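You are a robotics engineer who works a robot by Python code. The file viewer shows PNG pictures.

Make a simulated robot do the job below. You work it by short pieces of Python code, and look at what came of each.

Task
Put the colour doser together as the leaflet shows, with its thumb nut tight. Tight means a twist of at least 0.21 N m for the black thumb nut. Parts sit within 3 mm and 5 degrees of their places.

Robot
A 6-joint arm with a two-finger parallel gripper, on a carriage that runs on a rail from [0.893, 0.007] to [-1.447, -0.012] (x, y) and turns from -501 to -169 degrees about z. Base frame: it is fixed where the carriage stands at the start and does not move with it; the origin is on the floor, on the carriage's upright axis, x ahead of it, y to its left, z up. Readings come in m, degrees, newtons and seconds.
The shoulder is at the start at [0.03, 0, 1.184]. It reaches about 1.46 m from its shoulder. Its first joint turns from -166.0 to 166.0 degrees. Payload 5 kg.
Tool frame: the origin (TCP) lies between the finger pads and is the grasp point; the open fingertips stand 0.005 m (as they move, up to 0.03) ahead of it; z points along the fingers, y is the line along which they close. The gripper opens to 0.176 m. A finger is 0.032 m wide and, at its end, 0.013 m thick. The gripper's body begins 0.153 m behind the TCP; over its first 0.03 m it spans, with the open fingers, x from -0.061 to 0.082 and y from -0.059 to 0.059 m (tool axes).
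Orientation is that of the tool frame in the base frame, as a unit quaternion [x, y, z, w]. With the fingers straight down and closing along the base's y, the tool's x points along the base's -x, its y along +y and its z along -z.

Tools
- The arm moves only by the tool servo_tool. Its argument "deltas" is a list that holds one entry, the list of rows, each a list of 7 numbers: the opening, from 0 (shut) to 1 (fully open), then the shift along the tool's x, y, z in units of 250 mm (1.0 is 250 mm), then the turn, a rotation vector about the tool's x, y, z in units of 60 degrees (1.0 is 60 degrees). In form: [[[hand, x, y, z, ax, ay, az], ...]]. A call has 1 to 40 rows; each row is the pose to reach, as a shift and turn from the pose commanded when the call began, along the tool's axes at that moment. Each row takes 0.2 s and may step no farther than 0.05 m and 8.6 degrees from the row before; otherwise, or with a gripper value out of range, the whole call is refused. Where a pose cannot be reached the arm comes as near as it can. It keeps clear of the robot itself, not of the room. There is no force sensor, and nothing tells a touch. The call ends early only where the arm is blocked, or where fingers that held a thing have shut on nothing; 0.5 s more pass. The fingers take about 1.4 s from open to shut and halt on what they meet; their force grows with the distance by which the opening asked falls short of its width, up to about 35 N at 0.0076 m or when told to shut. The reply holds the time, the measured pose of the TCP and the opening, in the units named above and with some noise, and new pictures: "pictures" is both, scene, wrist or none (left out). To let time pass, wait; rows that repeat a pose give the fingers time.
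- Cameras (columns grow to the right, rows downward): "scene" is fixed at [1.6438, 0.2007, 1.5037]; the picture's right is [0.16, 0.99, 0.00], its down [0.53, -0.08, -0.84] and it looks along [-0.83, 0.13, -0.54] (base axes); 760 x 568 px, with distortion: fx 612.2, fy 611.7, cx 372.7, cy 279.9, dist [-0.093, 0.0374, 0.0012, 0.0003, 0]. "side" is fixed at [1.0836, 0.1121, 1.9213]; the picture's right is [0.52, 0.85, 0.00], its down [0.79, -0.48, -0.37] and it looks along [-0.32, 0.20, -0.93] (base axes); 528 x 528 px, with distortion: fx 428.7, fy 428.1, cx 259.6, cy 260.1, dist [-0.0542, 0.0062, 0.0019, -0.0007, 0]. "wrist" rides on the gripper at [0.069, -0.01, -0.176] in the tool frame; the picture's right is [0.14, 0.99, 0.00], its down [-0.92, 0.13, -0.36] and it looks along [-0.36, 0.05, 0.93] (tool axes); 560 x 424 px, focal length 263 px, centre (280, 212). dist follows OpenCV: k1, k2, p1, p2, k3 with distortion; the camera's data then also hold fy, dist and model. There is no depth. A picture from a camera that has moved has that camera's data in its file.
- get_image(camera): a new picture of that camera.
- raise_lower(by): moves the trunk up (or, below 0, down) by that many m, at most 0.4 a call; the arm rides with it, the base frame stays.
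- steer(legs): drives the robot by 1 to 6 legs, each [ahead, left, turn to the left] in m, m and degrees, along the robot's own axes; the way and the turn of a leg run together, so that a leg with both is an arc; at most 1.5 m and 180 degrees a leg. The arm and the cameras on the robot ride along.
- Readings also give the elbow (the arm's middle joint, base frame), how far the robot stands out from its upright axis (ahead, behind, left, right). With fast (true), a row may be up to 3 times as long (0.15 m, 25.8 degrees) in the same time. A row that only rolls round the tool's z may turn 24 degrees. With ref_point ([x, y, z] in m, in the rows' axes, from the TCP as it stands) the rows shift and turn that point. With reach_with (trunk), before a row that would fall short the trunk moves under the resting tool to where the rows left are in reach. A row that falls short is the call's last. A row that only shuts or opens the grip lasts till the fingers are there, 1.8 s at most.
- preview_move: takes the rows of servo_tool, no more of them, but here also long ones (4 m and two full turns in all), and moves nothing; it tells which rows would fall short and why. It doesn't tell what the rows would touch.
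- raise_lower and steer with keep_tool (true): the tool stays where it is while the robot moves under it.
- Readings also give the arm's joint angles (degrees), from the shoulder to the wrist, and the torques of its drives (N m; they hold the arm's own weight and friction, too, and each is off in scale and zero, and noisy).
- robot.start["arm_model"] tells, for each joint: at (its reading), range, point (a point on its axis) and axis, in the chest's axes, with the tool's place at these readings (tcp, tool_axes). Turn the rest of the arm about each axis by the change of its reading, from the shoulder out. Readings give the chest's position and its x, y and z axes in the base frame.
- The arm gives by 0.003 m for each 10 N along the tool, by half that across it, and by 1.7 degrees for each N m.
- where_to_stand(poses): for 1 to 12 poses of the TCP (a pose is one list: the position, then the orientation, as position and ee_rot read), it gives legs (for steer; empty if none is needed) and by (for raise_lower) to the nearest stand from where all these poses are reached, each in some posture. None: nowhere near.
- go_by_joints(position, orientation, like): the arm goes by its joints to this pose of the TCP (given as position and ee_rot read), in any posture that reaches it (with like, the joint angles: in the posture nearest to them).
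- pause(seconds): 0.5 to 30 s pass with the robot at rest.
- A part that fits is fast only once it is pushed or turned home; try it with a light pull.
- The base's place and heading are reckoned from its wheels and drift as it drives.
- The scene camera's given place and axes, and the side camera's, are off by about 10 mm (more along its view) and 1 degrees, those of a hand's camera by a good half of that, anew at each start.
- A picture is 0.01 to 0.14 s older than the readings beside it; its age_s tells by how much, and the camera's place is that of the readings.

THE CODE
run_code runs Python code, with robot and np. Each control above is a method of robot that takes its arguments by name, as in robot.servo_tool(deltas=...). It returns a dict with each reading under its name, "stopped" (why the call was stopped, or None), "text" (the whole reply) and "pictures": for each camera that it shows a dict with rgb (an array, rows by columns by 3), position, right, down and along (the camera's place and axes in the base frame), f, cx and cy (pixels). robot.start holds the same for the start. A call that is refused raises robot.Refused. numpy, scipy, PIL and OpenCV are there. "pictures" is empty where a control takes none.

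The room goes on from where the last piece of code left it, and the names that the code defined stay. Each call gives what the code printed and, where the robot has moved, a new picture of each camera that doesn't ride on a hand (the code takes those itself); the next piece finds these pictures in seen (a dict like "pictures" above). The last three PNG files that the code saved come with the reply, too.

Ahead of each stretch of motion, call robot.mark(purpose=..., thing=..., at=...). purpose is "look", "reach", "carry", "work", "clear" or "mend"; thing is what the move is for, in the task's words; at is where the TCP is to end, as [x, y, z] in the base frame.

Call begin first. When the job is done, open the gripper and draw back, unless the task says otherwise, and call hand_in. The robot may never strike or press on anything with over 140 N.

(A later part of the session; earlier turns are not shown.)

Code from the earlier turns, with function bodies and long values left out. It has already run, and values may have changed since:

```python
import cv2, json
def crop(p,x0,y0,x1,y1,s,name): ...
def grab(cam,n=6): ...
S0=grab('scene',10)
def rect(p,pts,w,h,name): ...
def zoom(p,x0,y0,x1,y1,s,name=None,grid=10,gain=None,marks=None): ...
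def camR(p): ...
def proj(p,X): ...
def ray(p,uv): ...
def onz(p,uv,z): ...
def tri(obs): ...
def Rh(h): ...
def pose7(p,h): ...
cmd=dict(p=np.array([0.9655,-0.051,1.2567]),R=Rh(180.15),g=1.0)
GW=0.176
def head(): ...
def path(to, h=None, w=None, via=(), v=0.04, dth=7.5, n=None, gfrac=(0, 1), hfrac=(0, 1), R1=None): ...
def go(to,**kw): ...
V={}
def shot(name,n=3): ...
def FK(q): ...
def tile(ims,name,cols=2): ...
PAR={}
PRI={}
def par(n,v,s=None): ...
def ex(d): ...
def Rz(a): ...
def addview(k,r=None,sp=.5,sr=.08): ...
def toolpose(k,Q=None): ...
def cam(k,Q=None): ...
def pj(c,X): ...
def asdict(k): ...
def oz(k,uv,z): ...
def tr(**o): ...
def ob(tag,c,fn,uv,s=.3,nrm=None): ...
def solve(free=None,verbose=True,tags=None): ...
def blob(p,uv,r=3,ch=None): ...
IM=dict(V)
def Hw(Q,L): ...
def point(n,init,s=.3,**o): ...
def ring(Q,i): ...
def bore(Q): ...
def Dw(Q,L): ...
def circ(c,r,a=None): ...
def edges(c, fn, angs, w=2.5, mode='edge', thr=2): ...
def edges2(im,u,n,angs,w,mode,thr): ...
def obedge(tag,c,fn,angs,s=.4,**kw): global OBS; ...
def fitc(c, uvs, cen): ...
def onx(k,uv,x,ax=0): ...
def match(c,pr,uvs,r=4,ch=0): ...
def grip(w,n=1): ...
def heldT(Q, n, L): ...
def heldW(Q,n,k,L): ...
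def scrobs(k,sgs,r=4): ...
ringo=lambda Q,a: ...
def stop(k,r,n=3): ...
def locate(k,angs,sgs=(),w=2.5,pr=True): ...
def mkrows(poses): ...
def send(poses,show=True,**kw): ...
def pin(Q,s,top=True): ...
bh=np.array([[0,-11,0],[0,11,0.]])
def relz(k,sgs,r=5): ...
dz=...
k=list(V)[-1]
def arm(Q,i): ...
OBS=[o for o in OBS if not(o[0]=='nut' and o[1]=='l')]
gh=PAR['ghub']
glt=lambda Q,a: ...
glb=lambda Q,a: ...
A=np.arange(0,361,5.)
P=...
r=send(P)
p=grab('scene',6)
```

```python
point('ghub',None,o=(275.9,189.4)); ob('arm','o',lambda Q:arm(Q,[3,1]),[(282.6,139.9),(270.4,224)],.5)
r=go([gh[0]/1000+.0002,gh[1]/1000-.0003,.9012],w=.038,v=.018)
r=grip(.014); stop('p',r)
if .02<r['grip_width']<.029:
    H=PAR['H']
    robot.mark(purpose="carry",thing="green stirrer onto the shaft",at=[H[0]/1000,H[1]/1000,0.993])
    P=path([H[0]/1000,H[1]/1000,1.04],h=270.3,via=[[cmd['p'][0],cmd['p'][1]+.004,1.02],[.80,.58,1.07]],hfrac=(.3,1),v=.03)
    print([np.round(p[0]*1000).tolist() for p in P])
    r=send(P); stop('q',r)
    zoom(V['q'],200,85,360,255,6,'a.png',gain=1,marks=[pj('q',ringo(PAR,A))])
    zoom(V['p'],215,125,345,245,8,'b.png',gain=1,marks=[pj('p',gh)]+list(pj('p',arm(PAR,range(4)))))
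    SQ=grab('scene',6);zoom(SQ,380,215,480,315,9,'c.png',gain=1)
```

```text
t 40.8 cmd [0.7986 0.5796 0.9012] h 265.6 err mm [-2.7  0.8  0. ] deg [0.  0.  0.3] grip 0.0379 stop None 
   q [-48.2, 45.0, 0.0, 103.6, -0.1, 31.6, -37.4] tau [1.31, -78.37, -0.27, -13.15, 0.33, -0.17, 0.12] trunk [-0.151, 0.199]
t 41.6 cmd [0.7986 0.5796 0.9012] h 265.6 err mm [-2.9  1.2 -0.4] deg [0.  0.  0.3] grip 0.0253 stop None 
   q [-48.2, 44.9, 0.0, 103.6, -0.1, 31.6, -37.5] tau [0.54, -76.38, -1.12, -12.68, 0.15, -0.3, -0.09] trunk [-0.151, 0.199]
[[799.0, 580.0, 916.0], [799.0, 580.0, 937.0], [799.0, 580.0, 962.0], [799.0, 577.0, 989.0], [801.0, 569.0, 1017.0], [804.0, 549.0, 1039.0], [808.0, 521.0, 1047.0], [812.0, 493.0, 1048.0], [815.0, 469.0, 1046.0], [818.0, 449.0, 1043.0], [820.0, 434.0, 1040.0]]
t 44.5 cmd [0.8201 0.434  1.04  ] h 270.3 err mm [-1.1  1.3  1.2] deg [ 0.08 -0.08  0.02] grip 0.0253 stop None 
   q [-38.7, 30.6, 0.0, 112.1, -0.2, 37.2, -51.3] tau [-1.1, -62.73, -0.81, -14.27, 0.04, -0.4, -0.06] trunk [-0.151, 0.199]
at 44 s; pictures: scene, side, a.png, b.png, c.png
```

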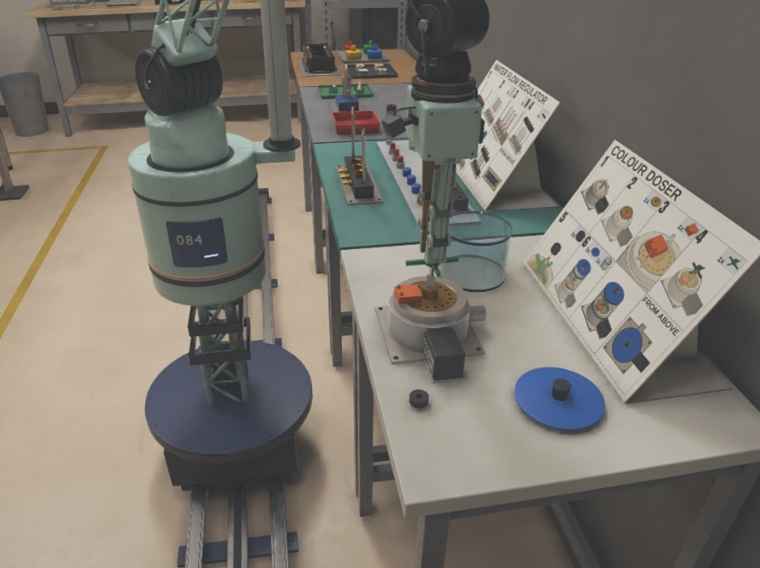

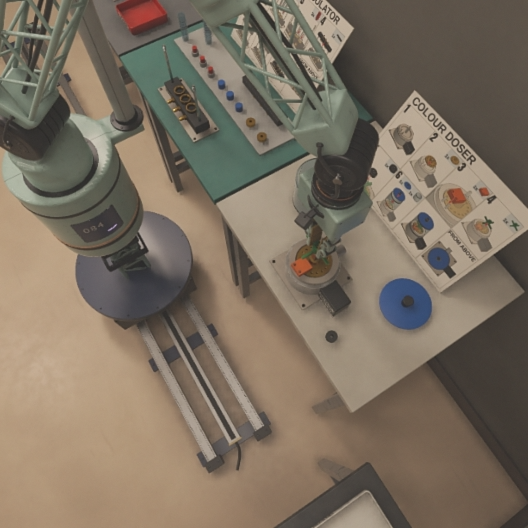

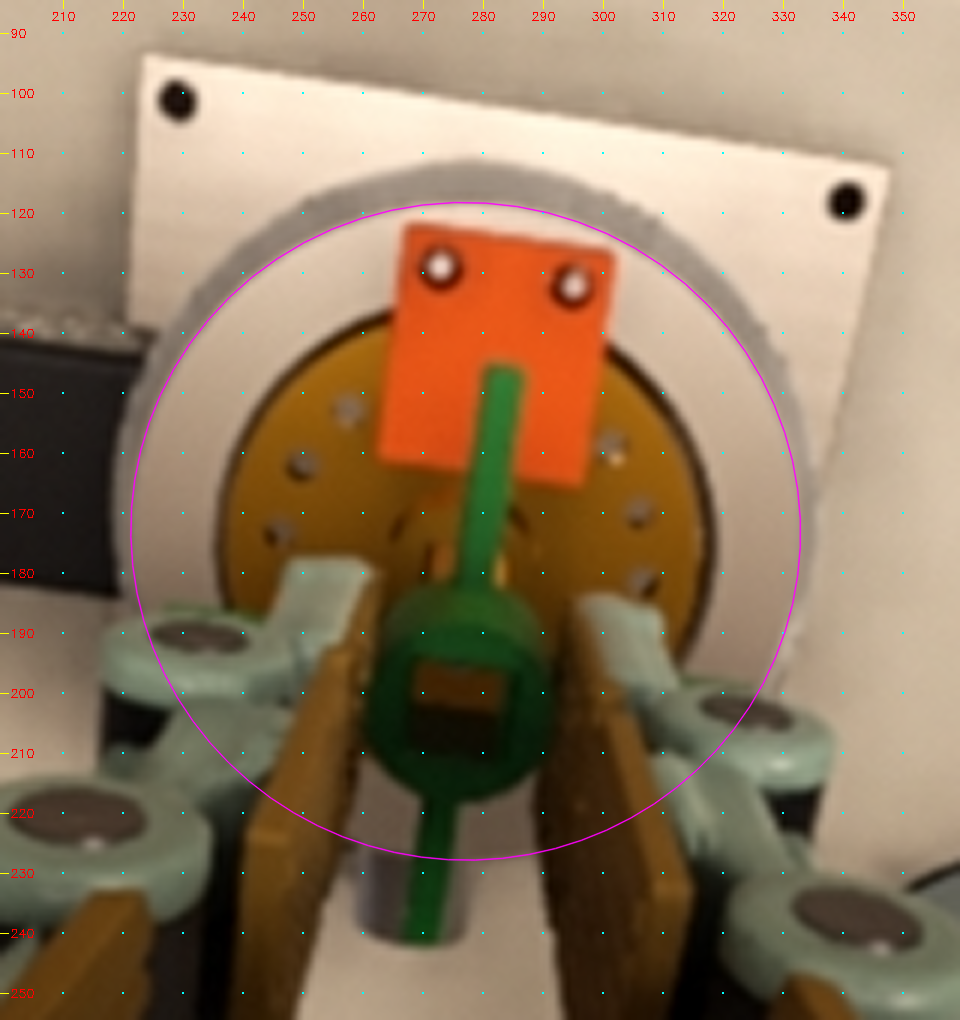

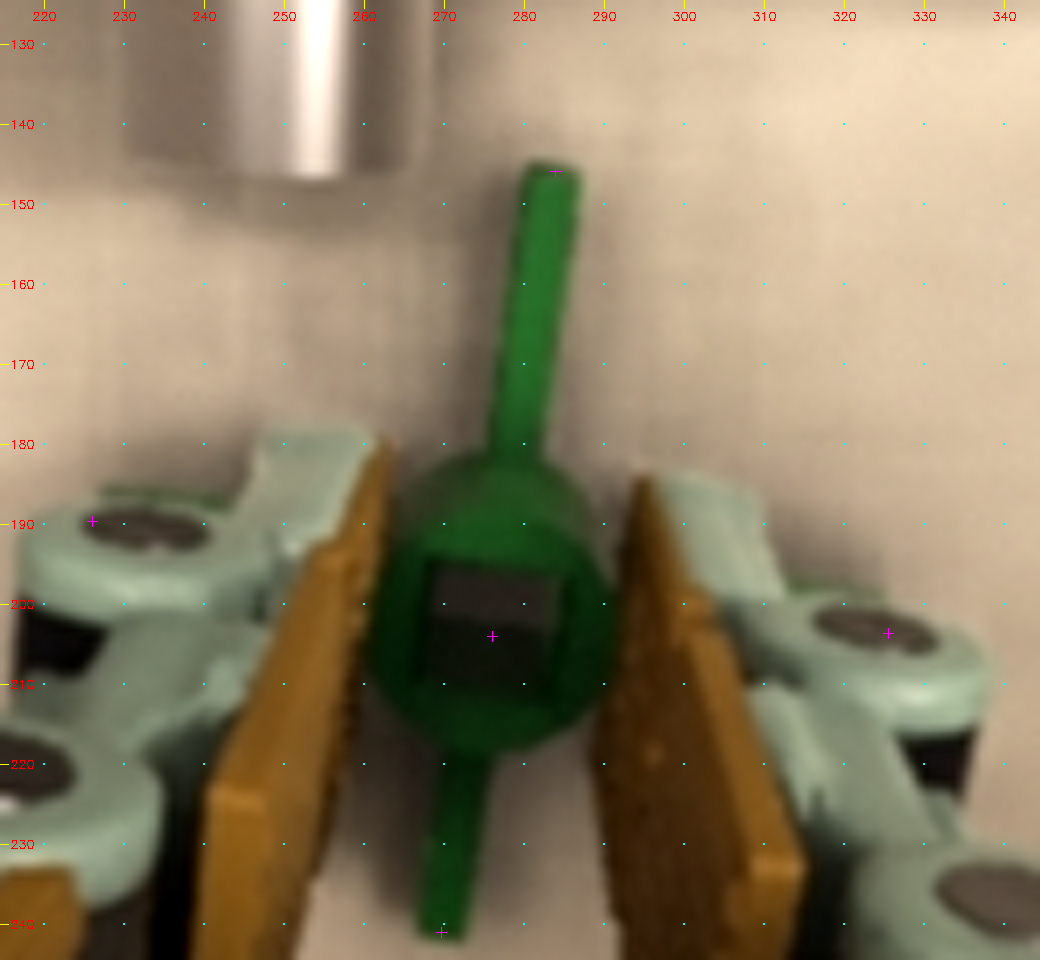

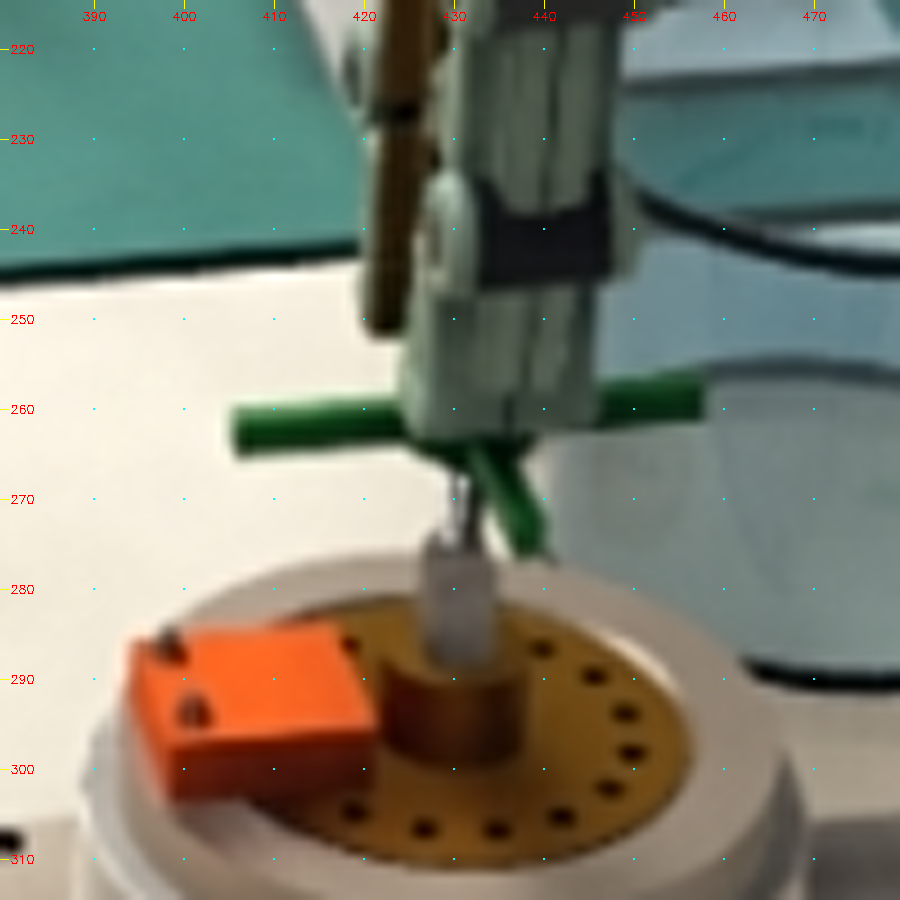

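```python
par('ha',[0,0,-19.6,0,0,0],[3,3,.7,.5,.5,2])
def harm(Q,i):
    a=np.radians(90*np.array(i)); return np.c_[Q['ag'][1]*np.cos(a),Q['ag'][1]*np.sin(a),Q['ag'][2]+0*a]
ob('ha','T',lambda Q:heldT(Q,'ha',[0,0,0]),(275.9,203.6),.3)
ob('ha','T',lambda Q:heldT(Q,'ha',harm(Q,[2,0])),[(283.6,145.4),(269.6,241.7)],.5)
ob('ha','S',lambda Q:heldW(Q,'ha','q',harm(Q,[2,0])),[(405.3,262.6),(457.7,258.5)],.5)
scrobs('q',[(-1,-1),(1,-1)],4); point('nut',None,q=blob(V['q'],pj('q',PAR['nut'])[0],4))
obedge('ringo','q',ringo,np.r_[195:345:6],w=1.5)
solve(verbose=['wc','H','vq','ha'])
b=heldW(PAR,'ha','q',[0,0,-24])[0]; e=PAR['H'][:2]-b[:2]; print(b,e)
if np.abs(e).max()<2:
    r=go(cmd['p']+np.r_[e/1000*.8,-0.018],v=.008); stop('r',r)
    locate('r',np.r_[195:345:6],[(-1,-1),(1,-1)],w=1.5)
    b=heldW(PAR,'ha','r',[0,0,-24])[0]; e=PAR['H'][:2]-b[:2]; print(b,e)
    zoom(V['r'],230,130,330,250,8,'a.png',gain=.7)
```

```text
screw q (-1, -1) [340.4 117.9] [0.2  0.26]
screw q (1, -1) [229.1 101.1] [-0.01  0.21]
code11:60: RuntimeWarning: invalid value encountered in sqrt
  sd=np.sqrt(np.diag(np.linalg.pinv(s.jac.T@s.jac)))
cost 99.5 n 807
  wc [  70.49   -6.52 -180.34    0.13   -0.04   -0.13] +- [0.31 0.28 0.75 0.06 0.06 0.07]
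  H [820.11 433.99   0.4 ] +- [0.23 0.23 0.08]
  vq [-0.02 -0.22  0.01  0.04 -0.09 -0.01] +- [0.3  0.31 0.52 0.07 0.07 0.06]
  ha [  0.17   0.06 -19.79  -0.04  -0.22  -0.11] +- [0.32 0.22 0.61 0.46 0.4  0.39]
  big: []
[820.0727 434.0907 996.2204] [ 0.0368 -0.0969]
t 45.5 cmd [0.8201 0.4339 1.022 ] h 270.3 err mm [-0.6  0.6  0.1] deg [ 0.08 -0.08 -0.14] grip 0.0253 stop None 
   q [-38.7, 31.8, 0.0, 112.7, -0.2, 35.4, -51.2] tau [0.36, -64.93, -0.18, -13.31, 0.19, -0.01, -0.03] trunk [-0.151, 0.199]
screw r (-1, -1) [343.6 118.3] [-0.08  0.2 ]
screw r (1, -1) [226.3 100.9] [-0.3   0.17]
cost 1.0 n 34
  vr [-0.16 -0.07 -0.73  0.03 -0.07 -0.09] +- [0.18 0.15 0.77 0.07 0.07 0.07]
  big: []
[819.9483 434.1582 977.4816] [ 0.1613 -0.1644]
at 45 s; pictures: scene, side, a.png
```

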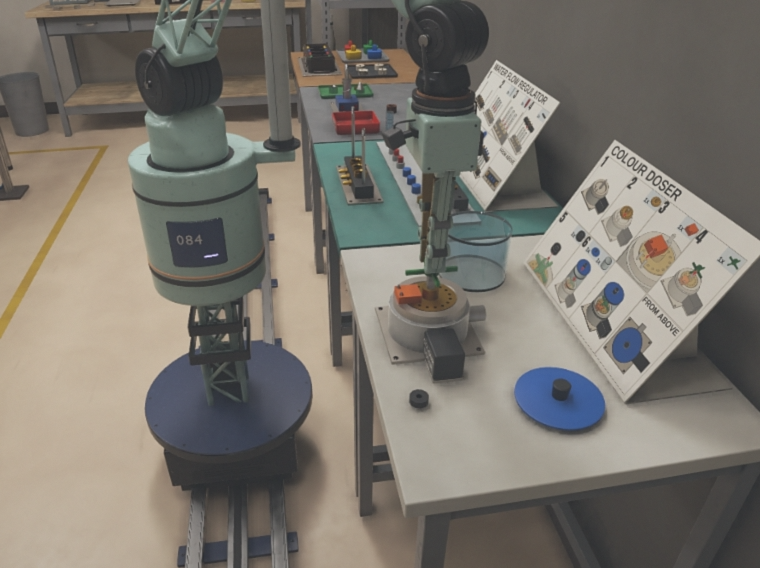

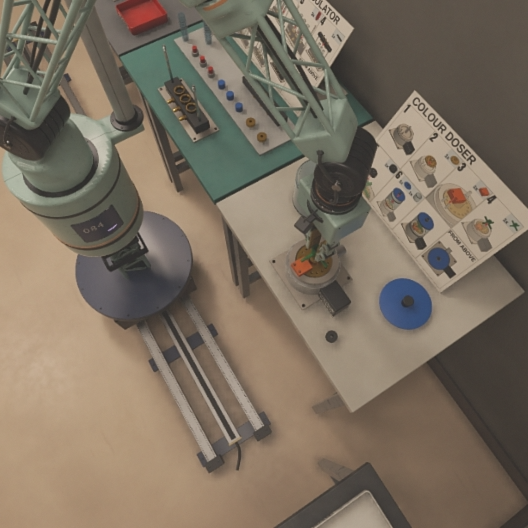

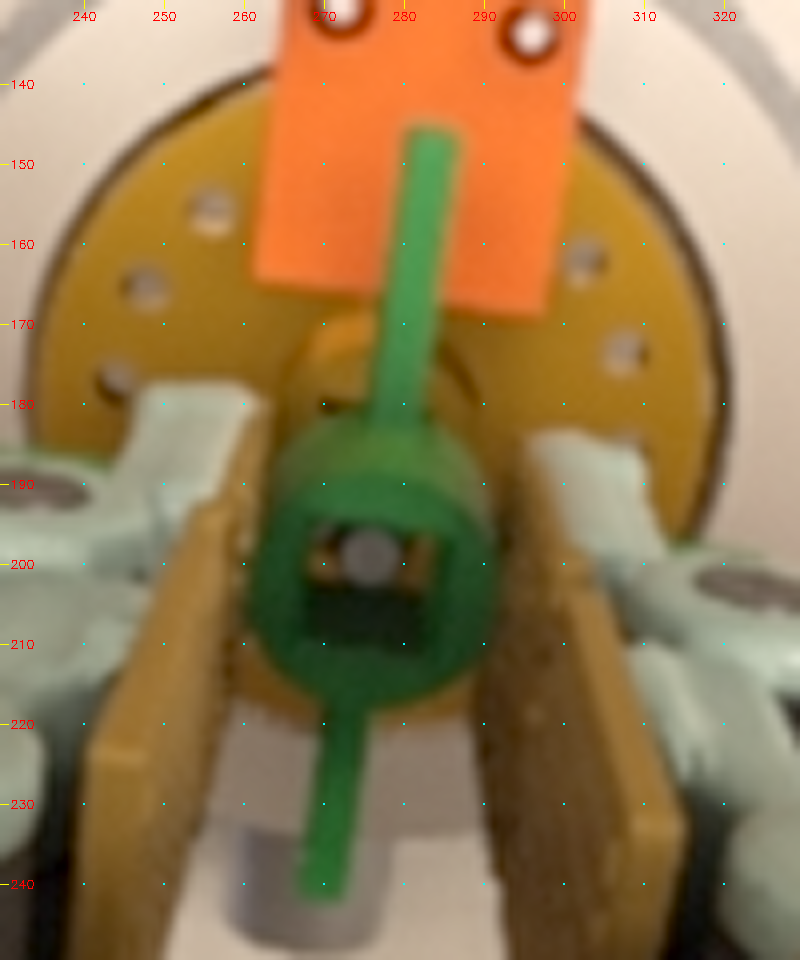

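```python
r=go(cmd['p']+[.0001,-.0001,-.012],v=.005); stop('s',r); dz=relz('s',[(-1,-1),(1,-1)])
if dz<2.5 and r['position'][2]-cmd['p'][2]<.003:
    r=go([cmd['p'][0],cmd['p'][1],.9915],v=.006); stop('t',r); locate('t',np.r_[195:345:6],[(-1,-1),(1,-1)],w=1.5)
    print('hub top',heldW(PAR,'ha','t',[0,0,0]))
k=list(V)[-1]
zoom(V[k],230,130,330,250,8,'a.png',gain=.7,marks=[pj(k,Hw(PAR,[0,0,PAR['tipz'][0]]))])
p=grab('scene',6);zoom(p,380,235,480,335,9,'b.png',gain=1)
u=pj('k',PAR['nut'])[0].astype(int); u2=pj('n',PAR['nut'])[0].astype(int)
tile([zoom(V['k'],u[0]-22,u[1]-22,u[0]+24,u[1]+22,12,gain=.5),zoom(V['n'],u2[0]-22,u2[1]-22,u2[0]+24,u2[1]+22,12,gain=.5),zoom(S0,396,376,442,420,12,gain=.5,marks=[pj('S',circ(PAR['nut'],14,A)),pj('S',circ(PAR['nut']-[0,0,15],14,A))]),zoom(V['b'],514,120,560,164,12,gain=.5)],'c.png')
```

```text
t 46.5 cmd [0.8202 0.4338 1.01  ] h 270.3 err mm [-1.7  1.   0.3] deg [-0.08 -0.24  0.02] grip 0.0253 stop None 
   q [-38.7, 32.6, 0.0, 113.2, -0.3, 34.0, -51.0] tau [-0.47, -65.27, -1.12, -12.19, 0.74, 0.31, -0.14] trunk [-0.151, 0.199]
screw s (-1, -1) [346.3 119. ] [-0.49 -0.36]
screw s (1, -1) [224.8 100.9] [-0.82 -0.37]
s [-0.7   0.25 -0.63 -0.02 -0.21 -0.04]
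t 47.5 cmd [0.8202 0.4338 0.9915] h 270.3 err mm [-1.1  0.6  4.1] deg [-0.08  0.08  0.02] grip 0.0253 stop None 
   q [-38.6, 33.8, 0.0, 113.5, -0.1, 32.7, -51.3] tau [0.28, -58.58, -1.39, -11.53, -0.08, -0.62, -0.09] trunk [-0.151, 0.199]
screw t (-1, -1) [349.5 119.6] [-0.74 -0.19]
screw t (1, -1) [220.8 100.3] [ 0.17 -0.1 ]
cost 1.6 n 34
  vt [-0.33  0.06  2.16 -0.05  0.05 -0.01] +- [0.15 0.12 0.65 0.07 0.07 0.07]
  big: []
hub top [[819.7929 434.0571 973.8699]]
at 48 s; pictures: scene, side, a.png, b.png, c.png
```

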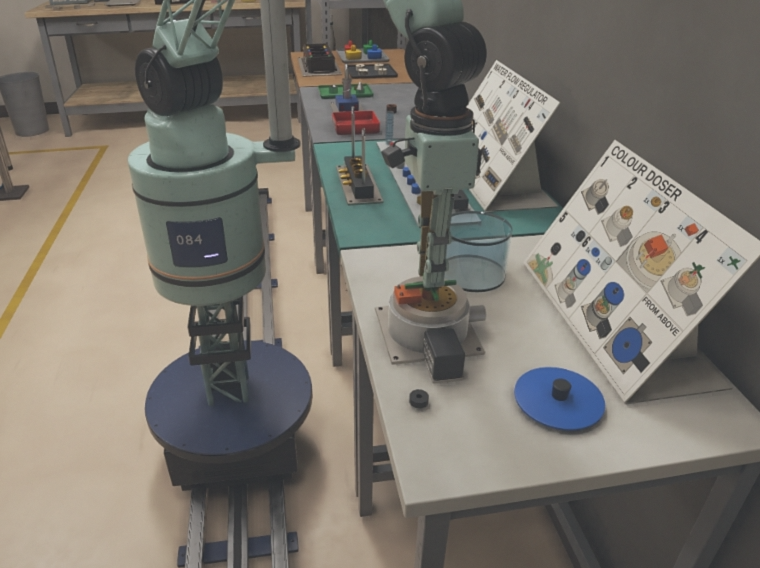

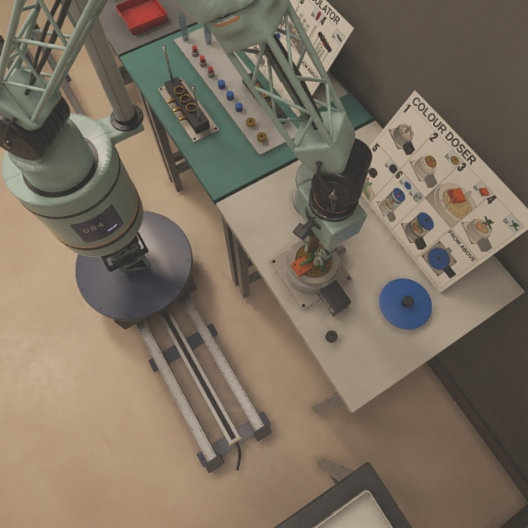

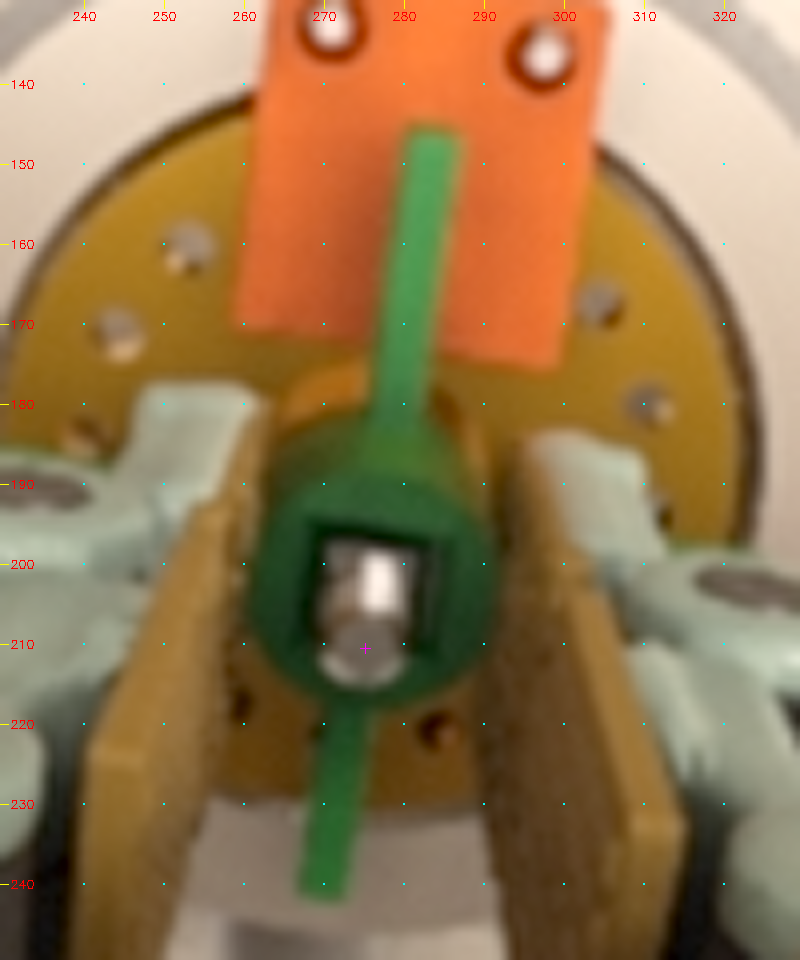

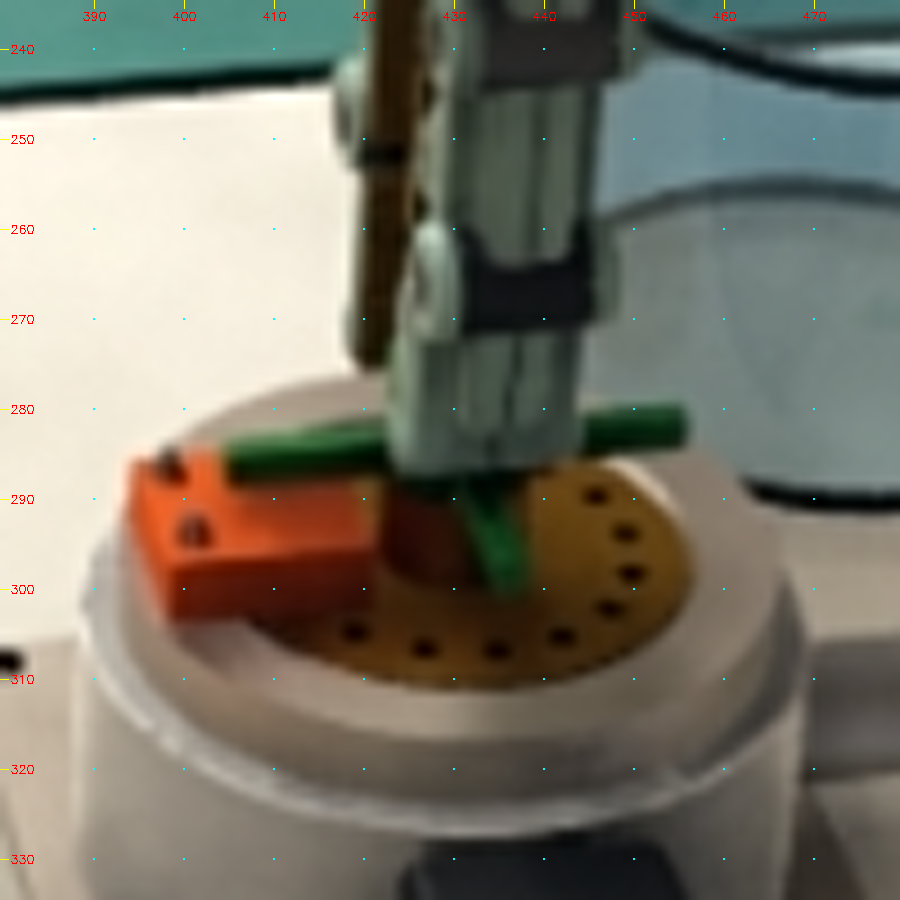

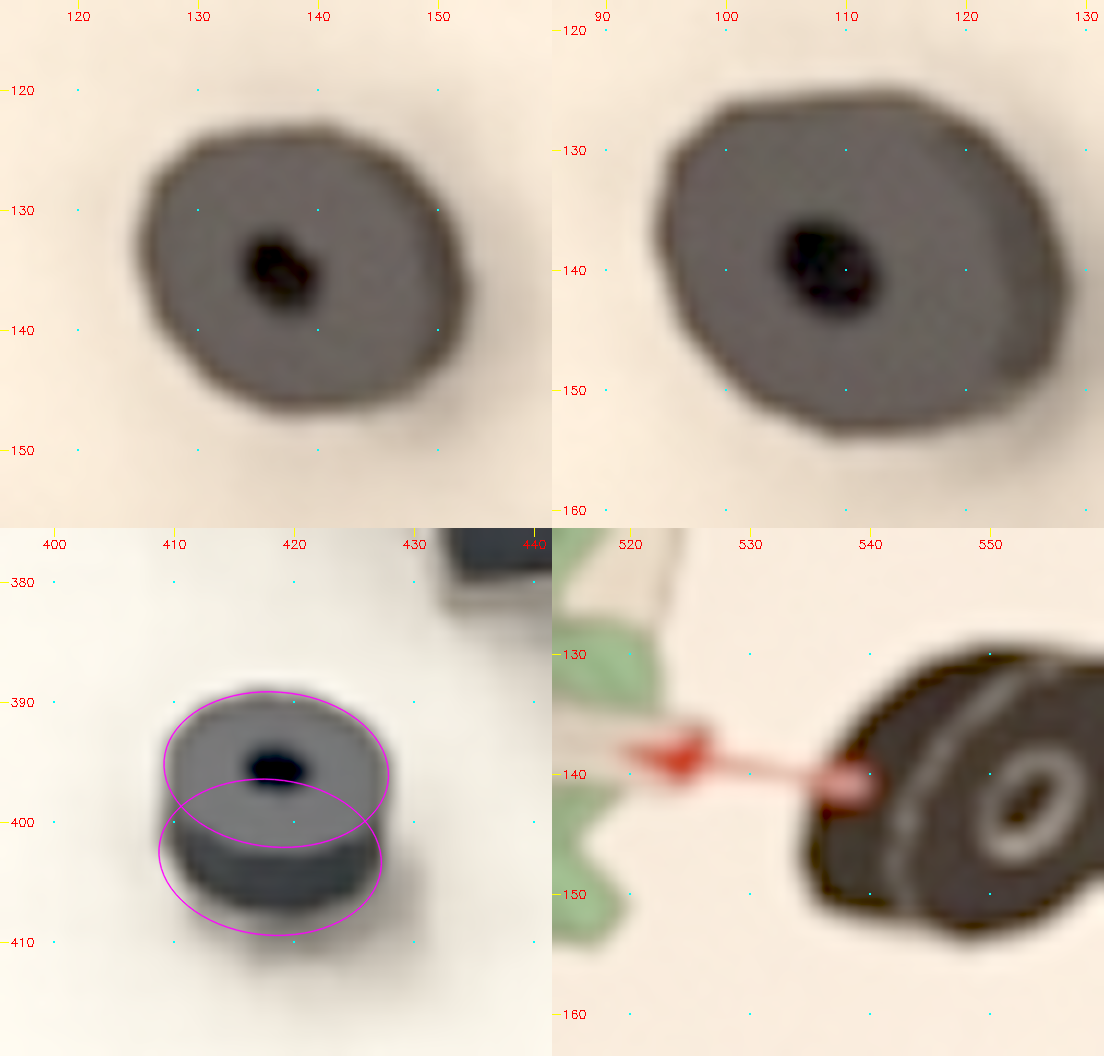

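```python
print('motor corners',tr(S=(464,352.5),D=(350.5,301.5))[0],tr(S=(434.5,356),D=(334.5,312))[0])
N=PAR['nut']; print(N)
def topview(k,c,z,half=25,s=12,im=None,gain=.6):
    xs=np.arange(-half,half,1/s); X,Y=np.meshgrid(c[0]+xs,c[1]-xs)
    uv=pj(k,np.c_[X.ravel(),Y.ravel(),np.full(X.size,z)]).astype(np.float32).reshape(*X.shape,2)
    o=cv2.remap((im or IM[k])['f32'],uv[...,0],uv[...,1],cv2.INTER_CUBIC)
    lo,hi=np.percentile(o,[.3,99.7]); return (np.clip((o-lo)/(hi-lo),0,1)**gain*255).astype(np.uint8)
tile([topview(k,N,N[2],22) for k in 'ntbS'],'a.png')
for k in 'nmt':
    a,uv,n=edges(k,lambda Q,a:circ(N,14.5,a),np.arange(-100,81,3),w=3)
    P3=oz(k,uv,N[2])-N; rr=np.hypot(P3[:,0],P3[:,1]); th=np.arctan2(P3[:,1],P3[:,0])
    out=[]
    for m_ in (8,10,12,14,16):
        M=np.c_[np.ones_like(th),np.cos(th),np.sin(th),np.cos(m_*th),np.sin(m_*th)]; c=np.linalg.lstsq(M,rr,rcond=None)[0]
        out.append((m_,round(c[0],1),round(np.hypot(c[3],c[4]),2),round(np.degrees(np.arctan2(c[4],c[3]))/m_,1)))
    print(k,[tuple(map(float,o)) for o in out])
```

```text
motor corners [953.9751 456.9734 913.1012] [955.3345 409.073  913.0757]
[995.3223 378.4115 873.5499]
n [(8.0, 14.5, 0.06, -9.5), (10.0, 14.5, 0.04, 7.4), (12.0, 14.5, 0.19, -3.8), (14.0, 14.5, 0.04, 7.8), (16.0, 14.5, 0.05, -7.7)]
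m [(8.0, 14.4, 0.07, -11.1), (10.0, 14.5, 0.05, 5.4), (12.0, 14.5, 0.18, -5.2), (14.0, 14.5, 0.05, 2.5), (16.0, 14.5, 0.06, -9.0)]
t [(8.0, 14.4, 0.05, -15.3), (10.0, 14.4, 0.04, -0.6), (12.0, 14.4, 0.16, -3.3), (14.0, 14.4, 0.01, 8.9), (16.0, 14.4, 0.02, -5.2)]
at 48 s; pictures: a.png
```

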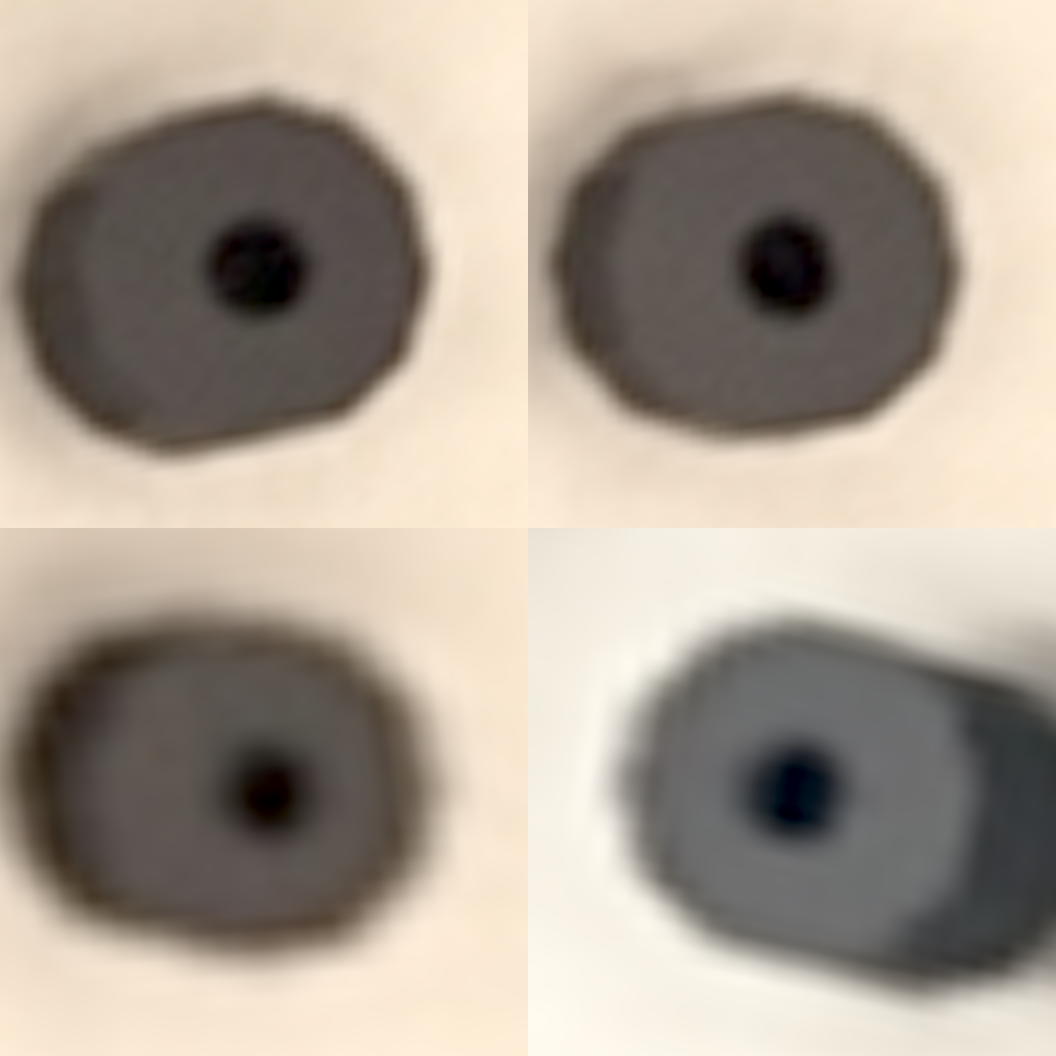

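```python
robot.mark(purpose="clear",thing="green stirrer",at=[.8202,.4338,1.035])
r=send([(cmd['p'],cmd['R'],.044/GW)])
robot.mark(purpose="reach",thing="black thumb nut",at=[N[0]/1000,N[1]/1000,0.8938])
P=path([N[0]/1000,N[1]/1000,.93],h=312,via=[[.8202,.4338,1.09],[.86,.42,1.06],[1.0,.375,1.08]],hfrac=(.15,.85),v=.035)
print([np.round(p[0]*1000).tolist() for p in P])
r=send(P); stop('u',r)
zoom(V['u'],230,145,330,235,10,'a.png',gain=.7,marks=[pj('u',N),pj('u',circ(N,14.8,np.arange(-3,360,30)))])
SU=grab('scene',8);zoom(SU,380,235,480,335,9,'b.png',gain=1)
```

```text
t 48.3 cmd [0.8202 0.4338 0.9915] h 270.3 err mm [-1.7  0.7 -0.6] deg [-0.08 -0.24  0.02] grip 0.0436 stop None 
   q [-38.7, 33.9, 0.0, 113.7, -0.3, 32.2, -51.1] tau [1.05, -66.5, -0.46, -12.41, 0.07, -0.17, 0.0] trunk [-0.151, 0.199]
[[821.0, 434.0, 1008.0], [824.0, 433.0, 1029.0], [837.0, 428.0, 1050.0], [862.0, 420.0, 1061.0], [892.0, 410.0, 1060.0], [921.0, 401.0, 1052.0], [949.0, 392.0, 1037.0], [971.0, 385.0, 1017.0], [985.0, 381.0, 992.0], [993.0, 379.0, 967.0], [995.0, 378.0, 946.0], [995.0, 378.0, 930.0]]
t 51.2 cmd [0.9953 0.3784 0.93  ] h 312.0 err mm [-1.1  0.8  0.4] deg [-0.07  0.41  0.1 ] grip 0.0436 stop None 
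   q [-27.6, 44.8, 0.0, 98.5, 0.2, 37.1, -104.3] tau [0.28, -77.35, 1.0, -14.19, 0.02, -0.06, -0.02] trunk [-0.151, 0.199]
at 51 s; pictures: scene, side, a.png, b.png
```

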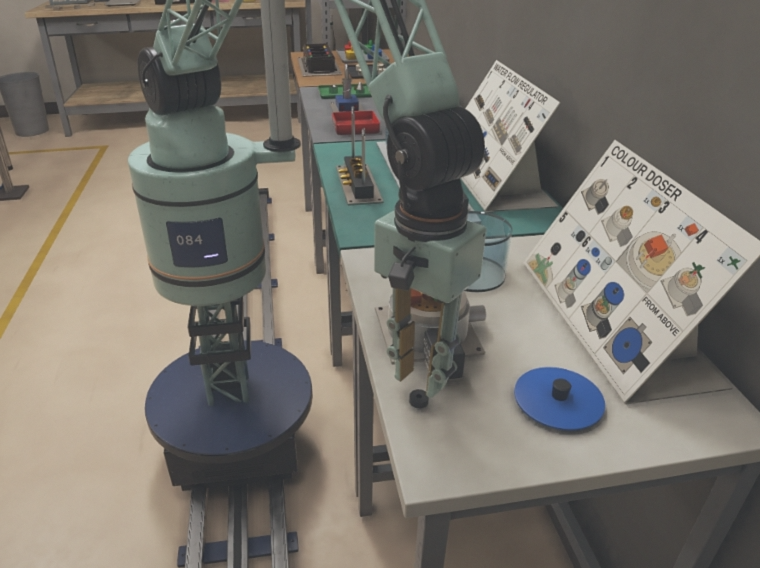

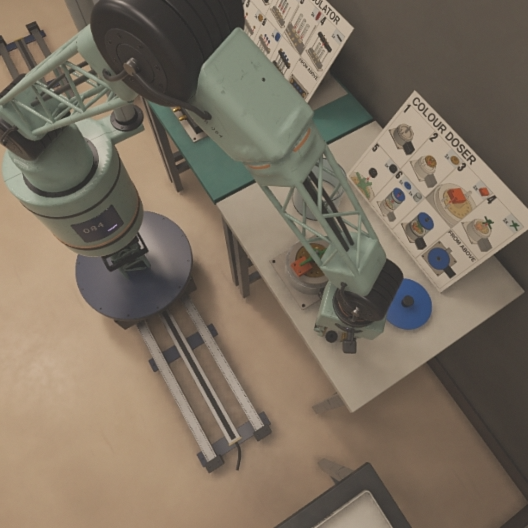

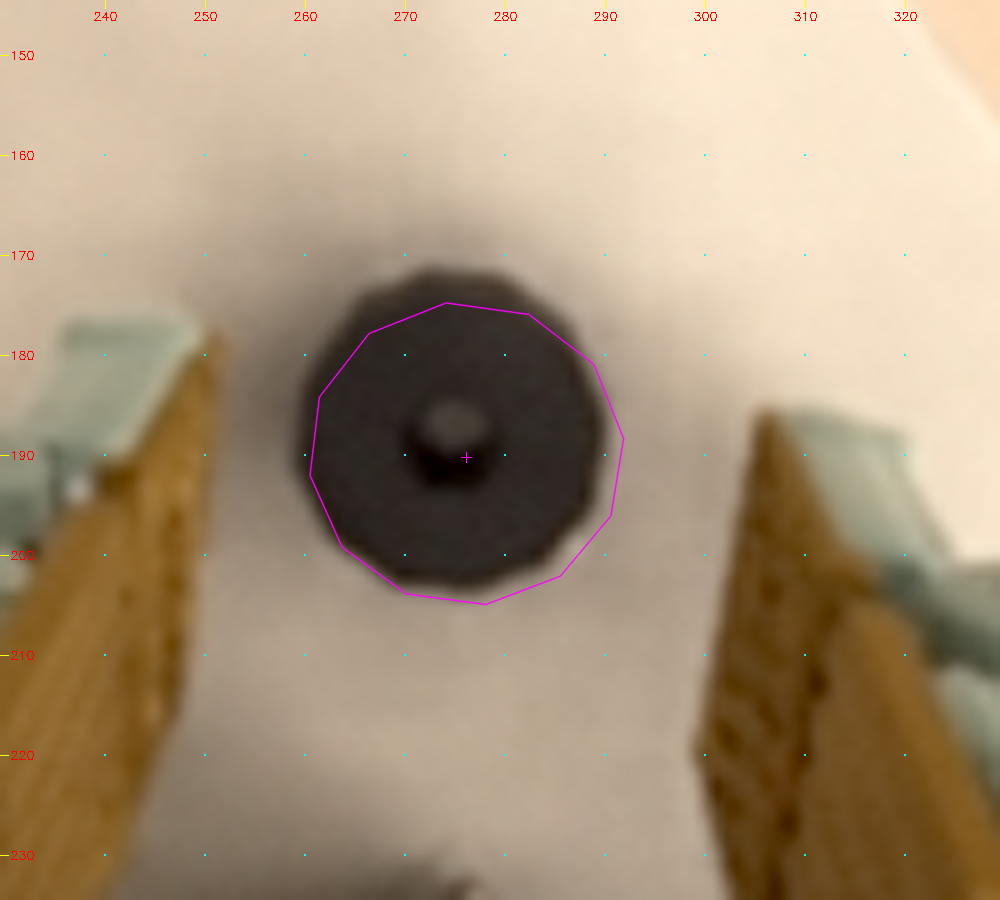

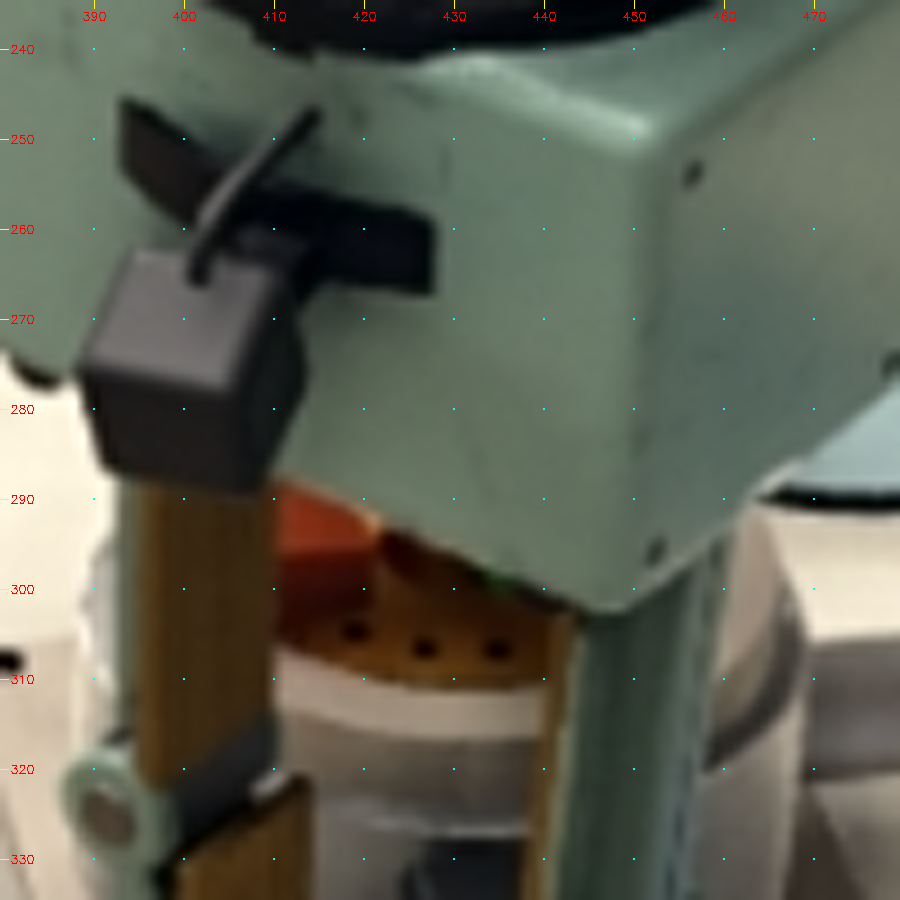

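```python
r=go([N[0]/1000+.0004,N[1]/1000,.8938],w=.040,v=.012); stop('v',r)
zoom(V['v'],230,155,330,245,10,'a.png',gain=.6,marks=[pj('T',[0,0,20.3]),pj('T',circ([0,0,20.3],14.6,np.arange(15,376,30)))])
```

```text
t 52.4 cmd [0.9957 0.3784 0.8938] h 312.0 err mm [-2.1 -0.3 -0.9] deg [-0.07  0.41  0.1 ] grip 0.0402 stop None 
   q [-27.6, 47.3, 0.0, 98.8, 0.2, 34.2, -104.3] tau [1.16, -80.55, 0.33, -14.03, 0.12, -0.16, -0.04] trunk [-0.151, 0.199]
at 52 s; pictures: scene, side, a.png
```

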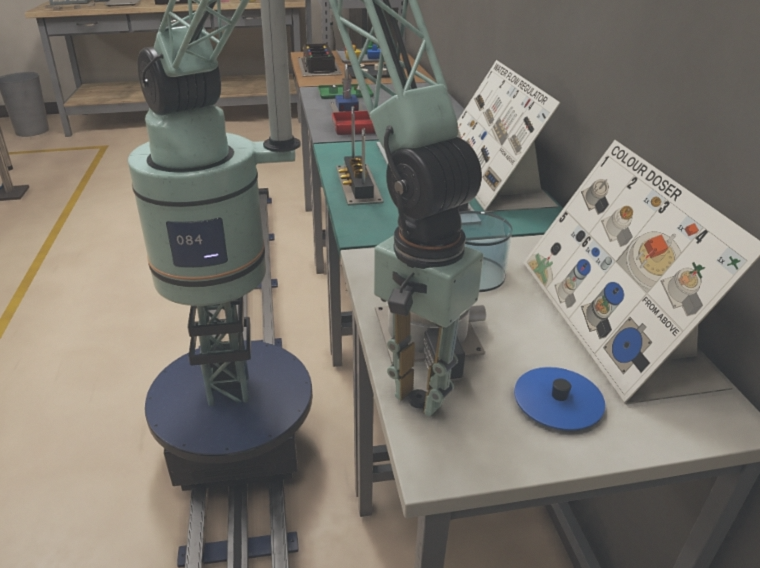

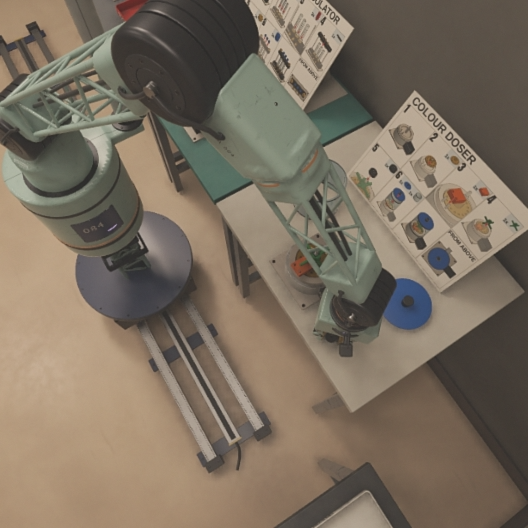

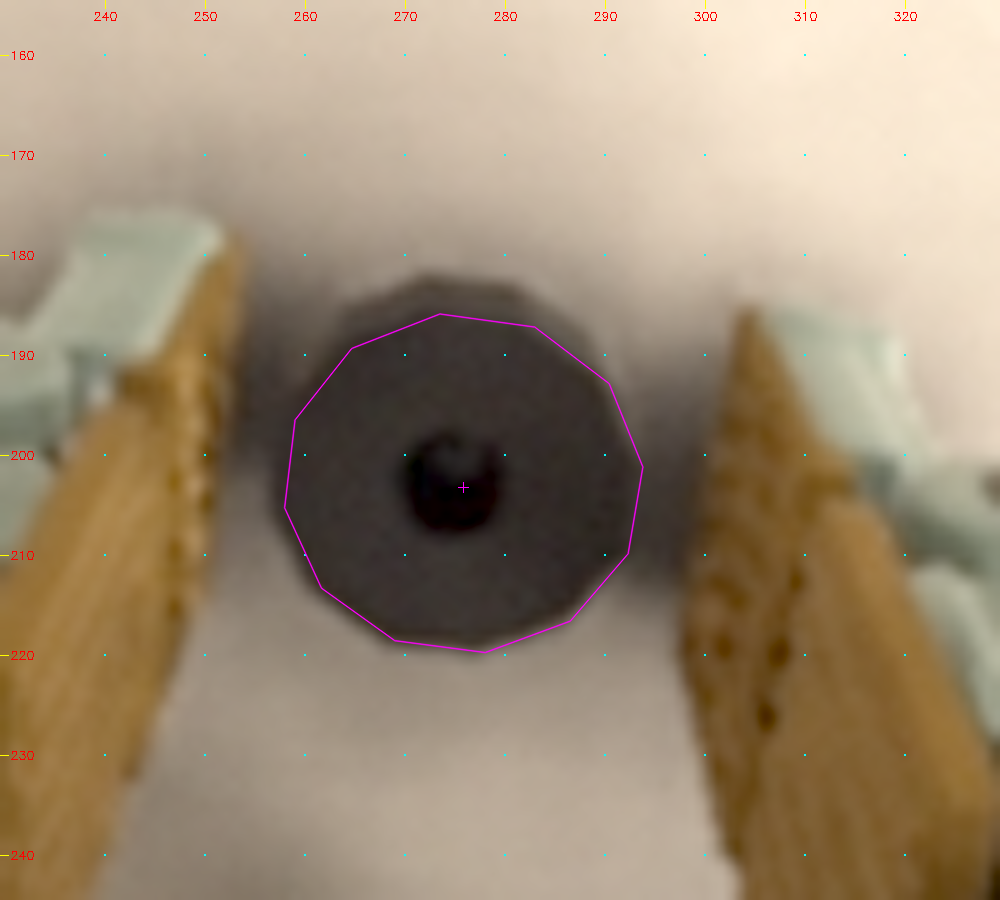

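```python
r=grip(.016); stop('w',r)
if .024<r['grip_width']<.031:
    H=PAR['H']
    robot.mark(purpose="carry",thing="black thumb nut onto the thread",at=[H[0]/1000,H[1]/1000,1.022])
    P=path([H[0]/1000,H[1]/1000,1.034],h=382,via=[[cmd['p'][0],cmd['p'][1],1.03],[.93,.40,1.07],[.825,.433,1.075]],hfrac=(.1,.9),v=.03,dth=8)
    print([np.round(p[0]*1000).tolist() for p in P])
    r=send(P); stop('x',r)
    zoom(V['x'],200,85,360,255,6,'a.png',gain=.8,marks=[pj('x',ringo(PAR,A)),pj('T',[0,0,20.3])])
    zoom(V['w'],230,155,330,245,10,'b.png',gain=.6,marks=[pj('T',[0,0,20.3]),pj('T',circ([0,0,20.3],14.6,np.arange(15,376,30)))])
    SX=grab('scene',8);zoom(SX,395,225,470,305,12,'c.png',gain=.8)
```

```text
t 53.1 cmd [0.9957 0.3784 0.8938] h 312.0 err mm [-2.  -0.3 -0.9] deg [-0.12  0.3   0.1 ] grip 0.0289 stop None 
   q [-27.6, 47.3, 0.0, 98.9, 0.2, 34.1, -104.3] tau [0.75, -78.92, -1.51, -14.36, 0.05, -0.09, -0.27] trunk [-0.151, 0.199]
[[995.0, 378.0, 907.0], [994.0, 379.0, 924.0], [992.0, 380.0, 943.0], [987.0, 381.0, 966.0], [978.0, 384.0, 989.0], [965.0, 389.0, 1011.0], [947.0, 394.0, 1030.0], [926.0, 401.0, 1044.0], [902.0, 408.0, 1054.0], [879.0, 416.0, 1058.0], [858.0, 423.0, 1059.0], [839.0, 428.0, 1054.0], [825.0, 433.0, 1045.0], [820.0, 434.0, 1034.0]]
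t 56.4 cmd [0.8201 0.434  1.034 ] h 22.0 err mm [-0.7  0.8  0. ] deg [-0.02  0.11  0.15] grip 0.0289 stop None 
   q [-38.6, 31.1, 0.0, 112.2, 0.0, 36.8, -163.2] tau [-0.01, -61.65, 0.59, -13.74, 0.18, -0.02, 0.06] trunk [-0.151, 0.199]
at 56 s; pictures: scene, side, a.png, b.png, c.png
```

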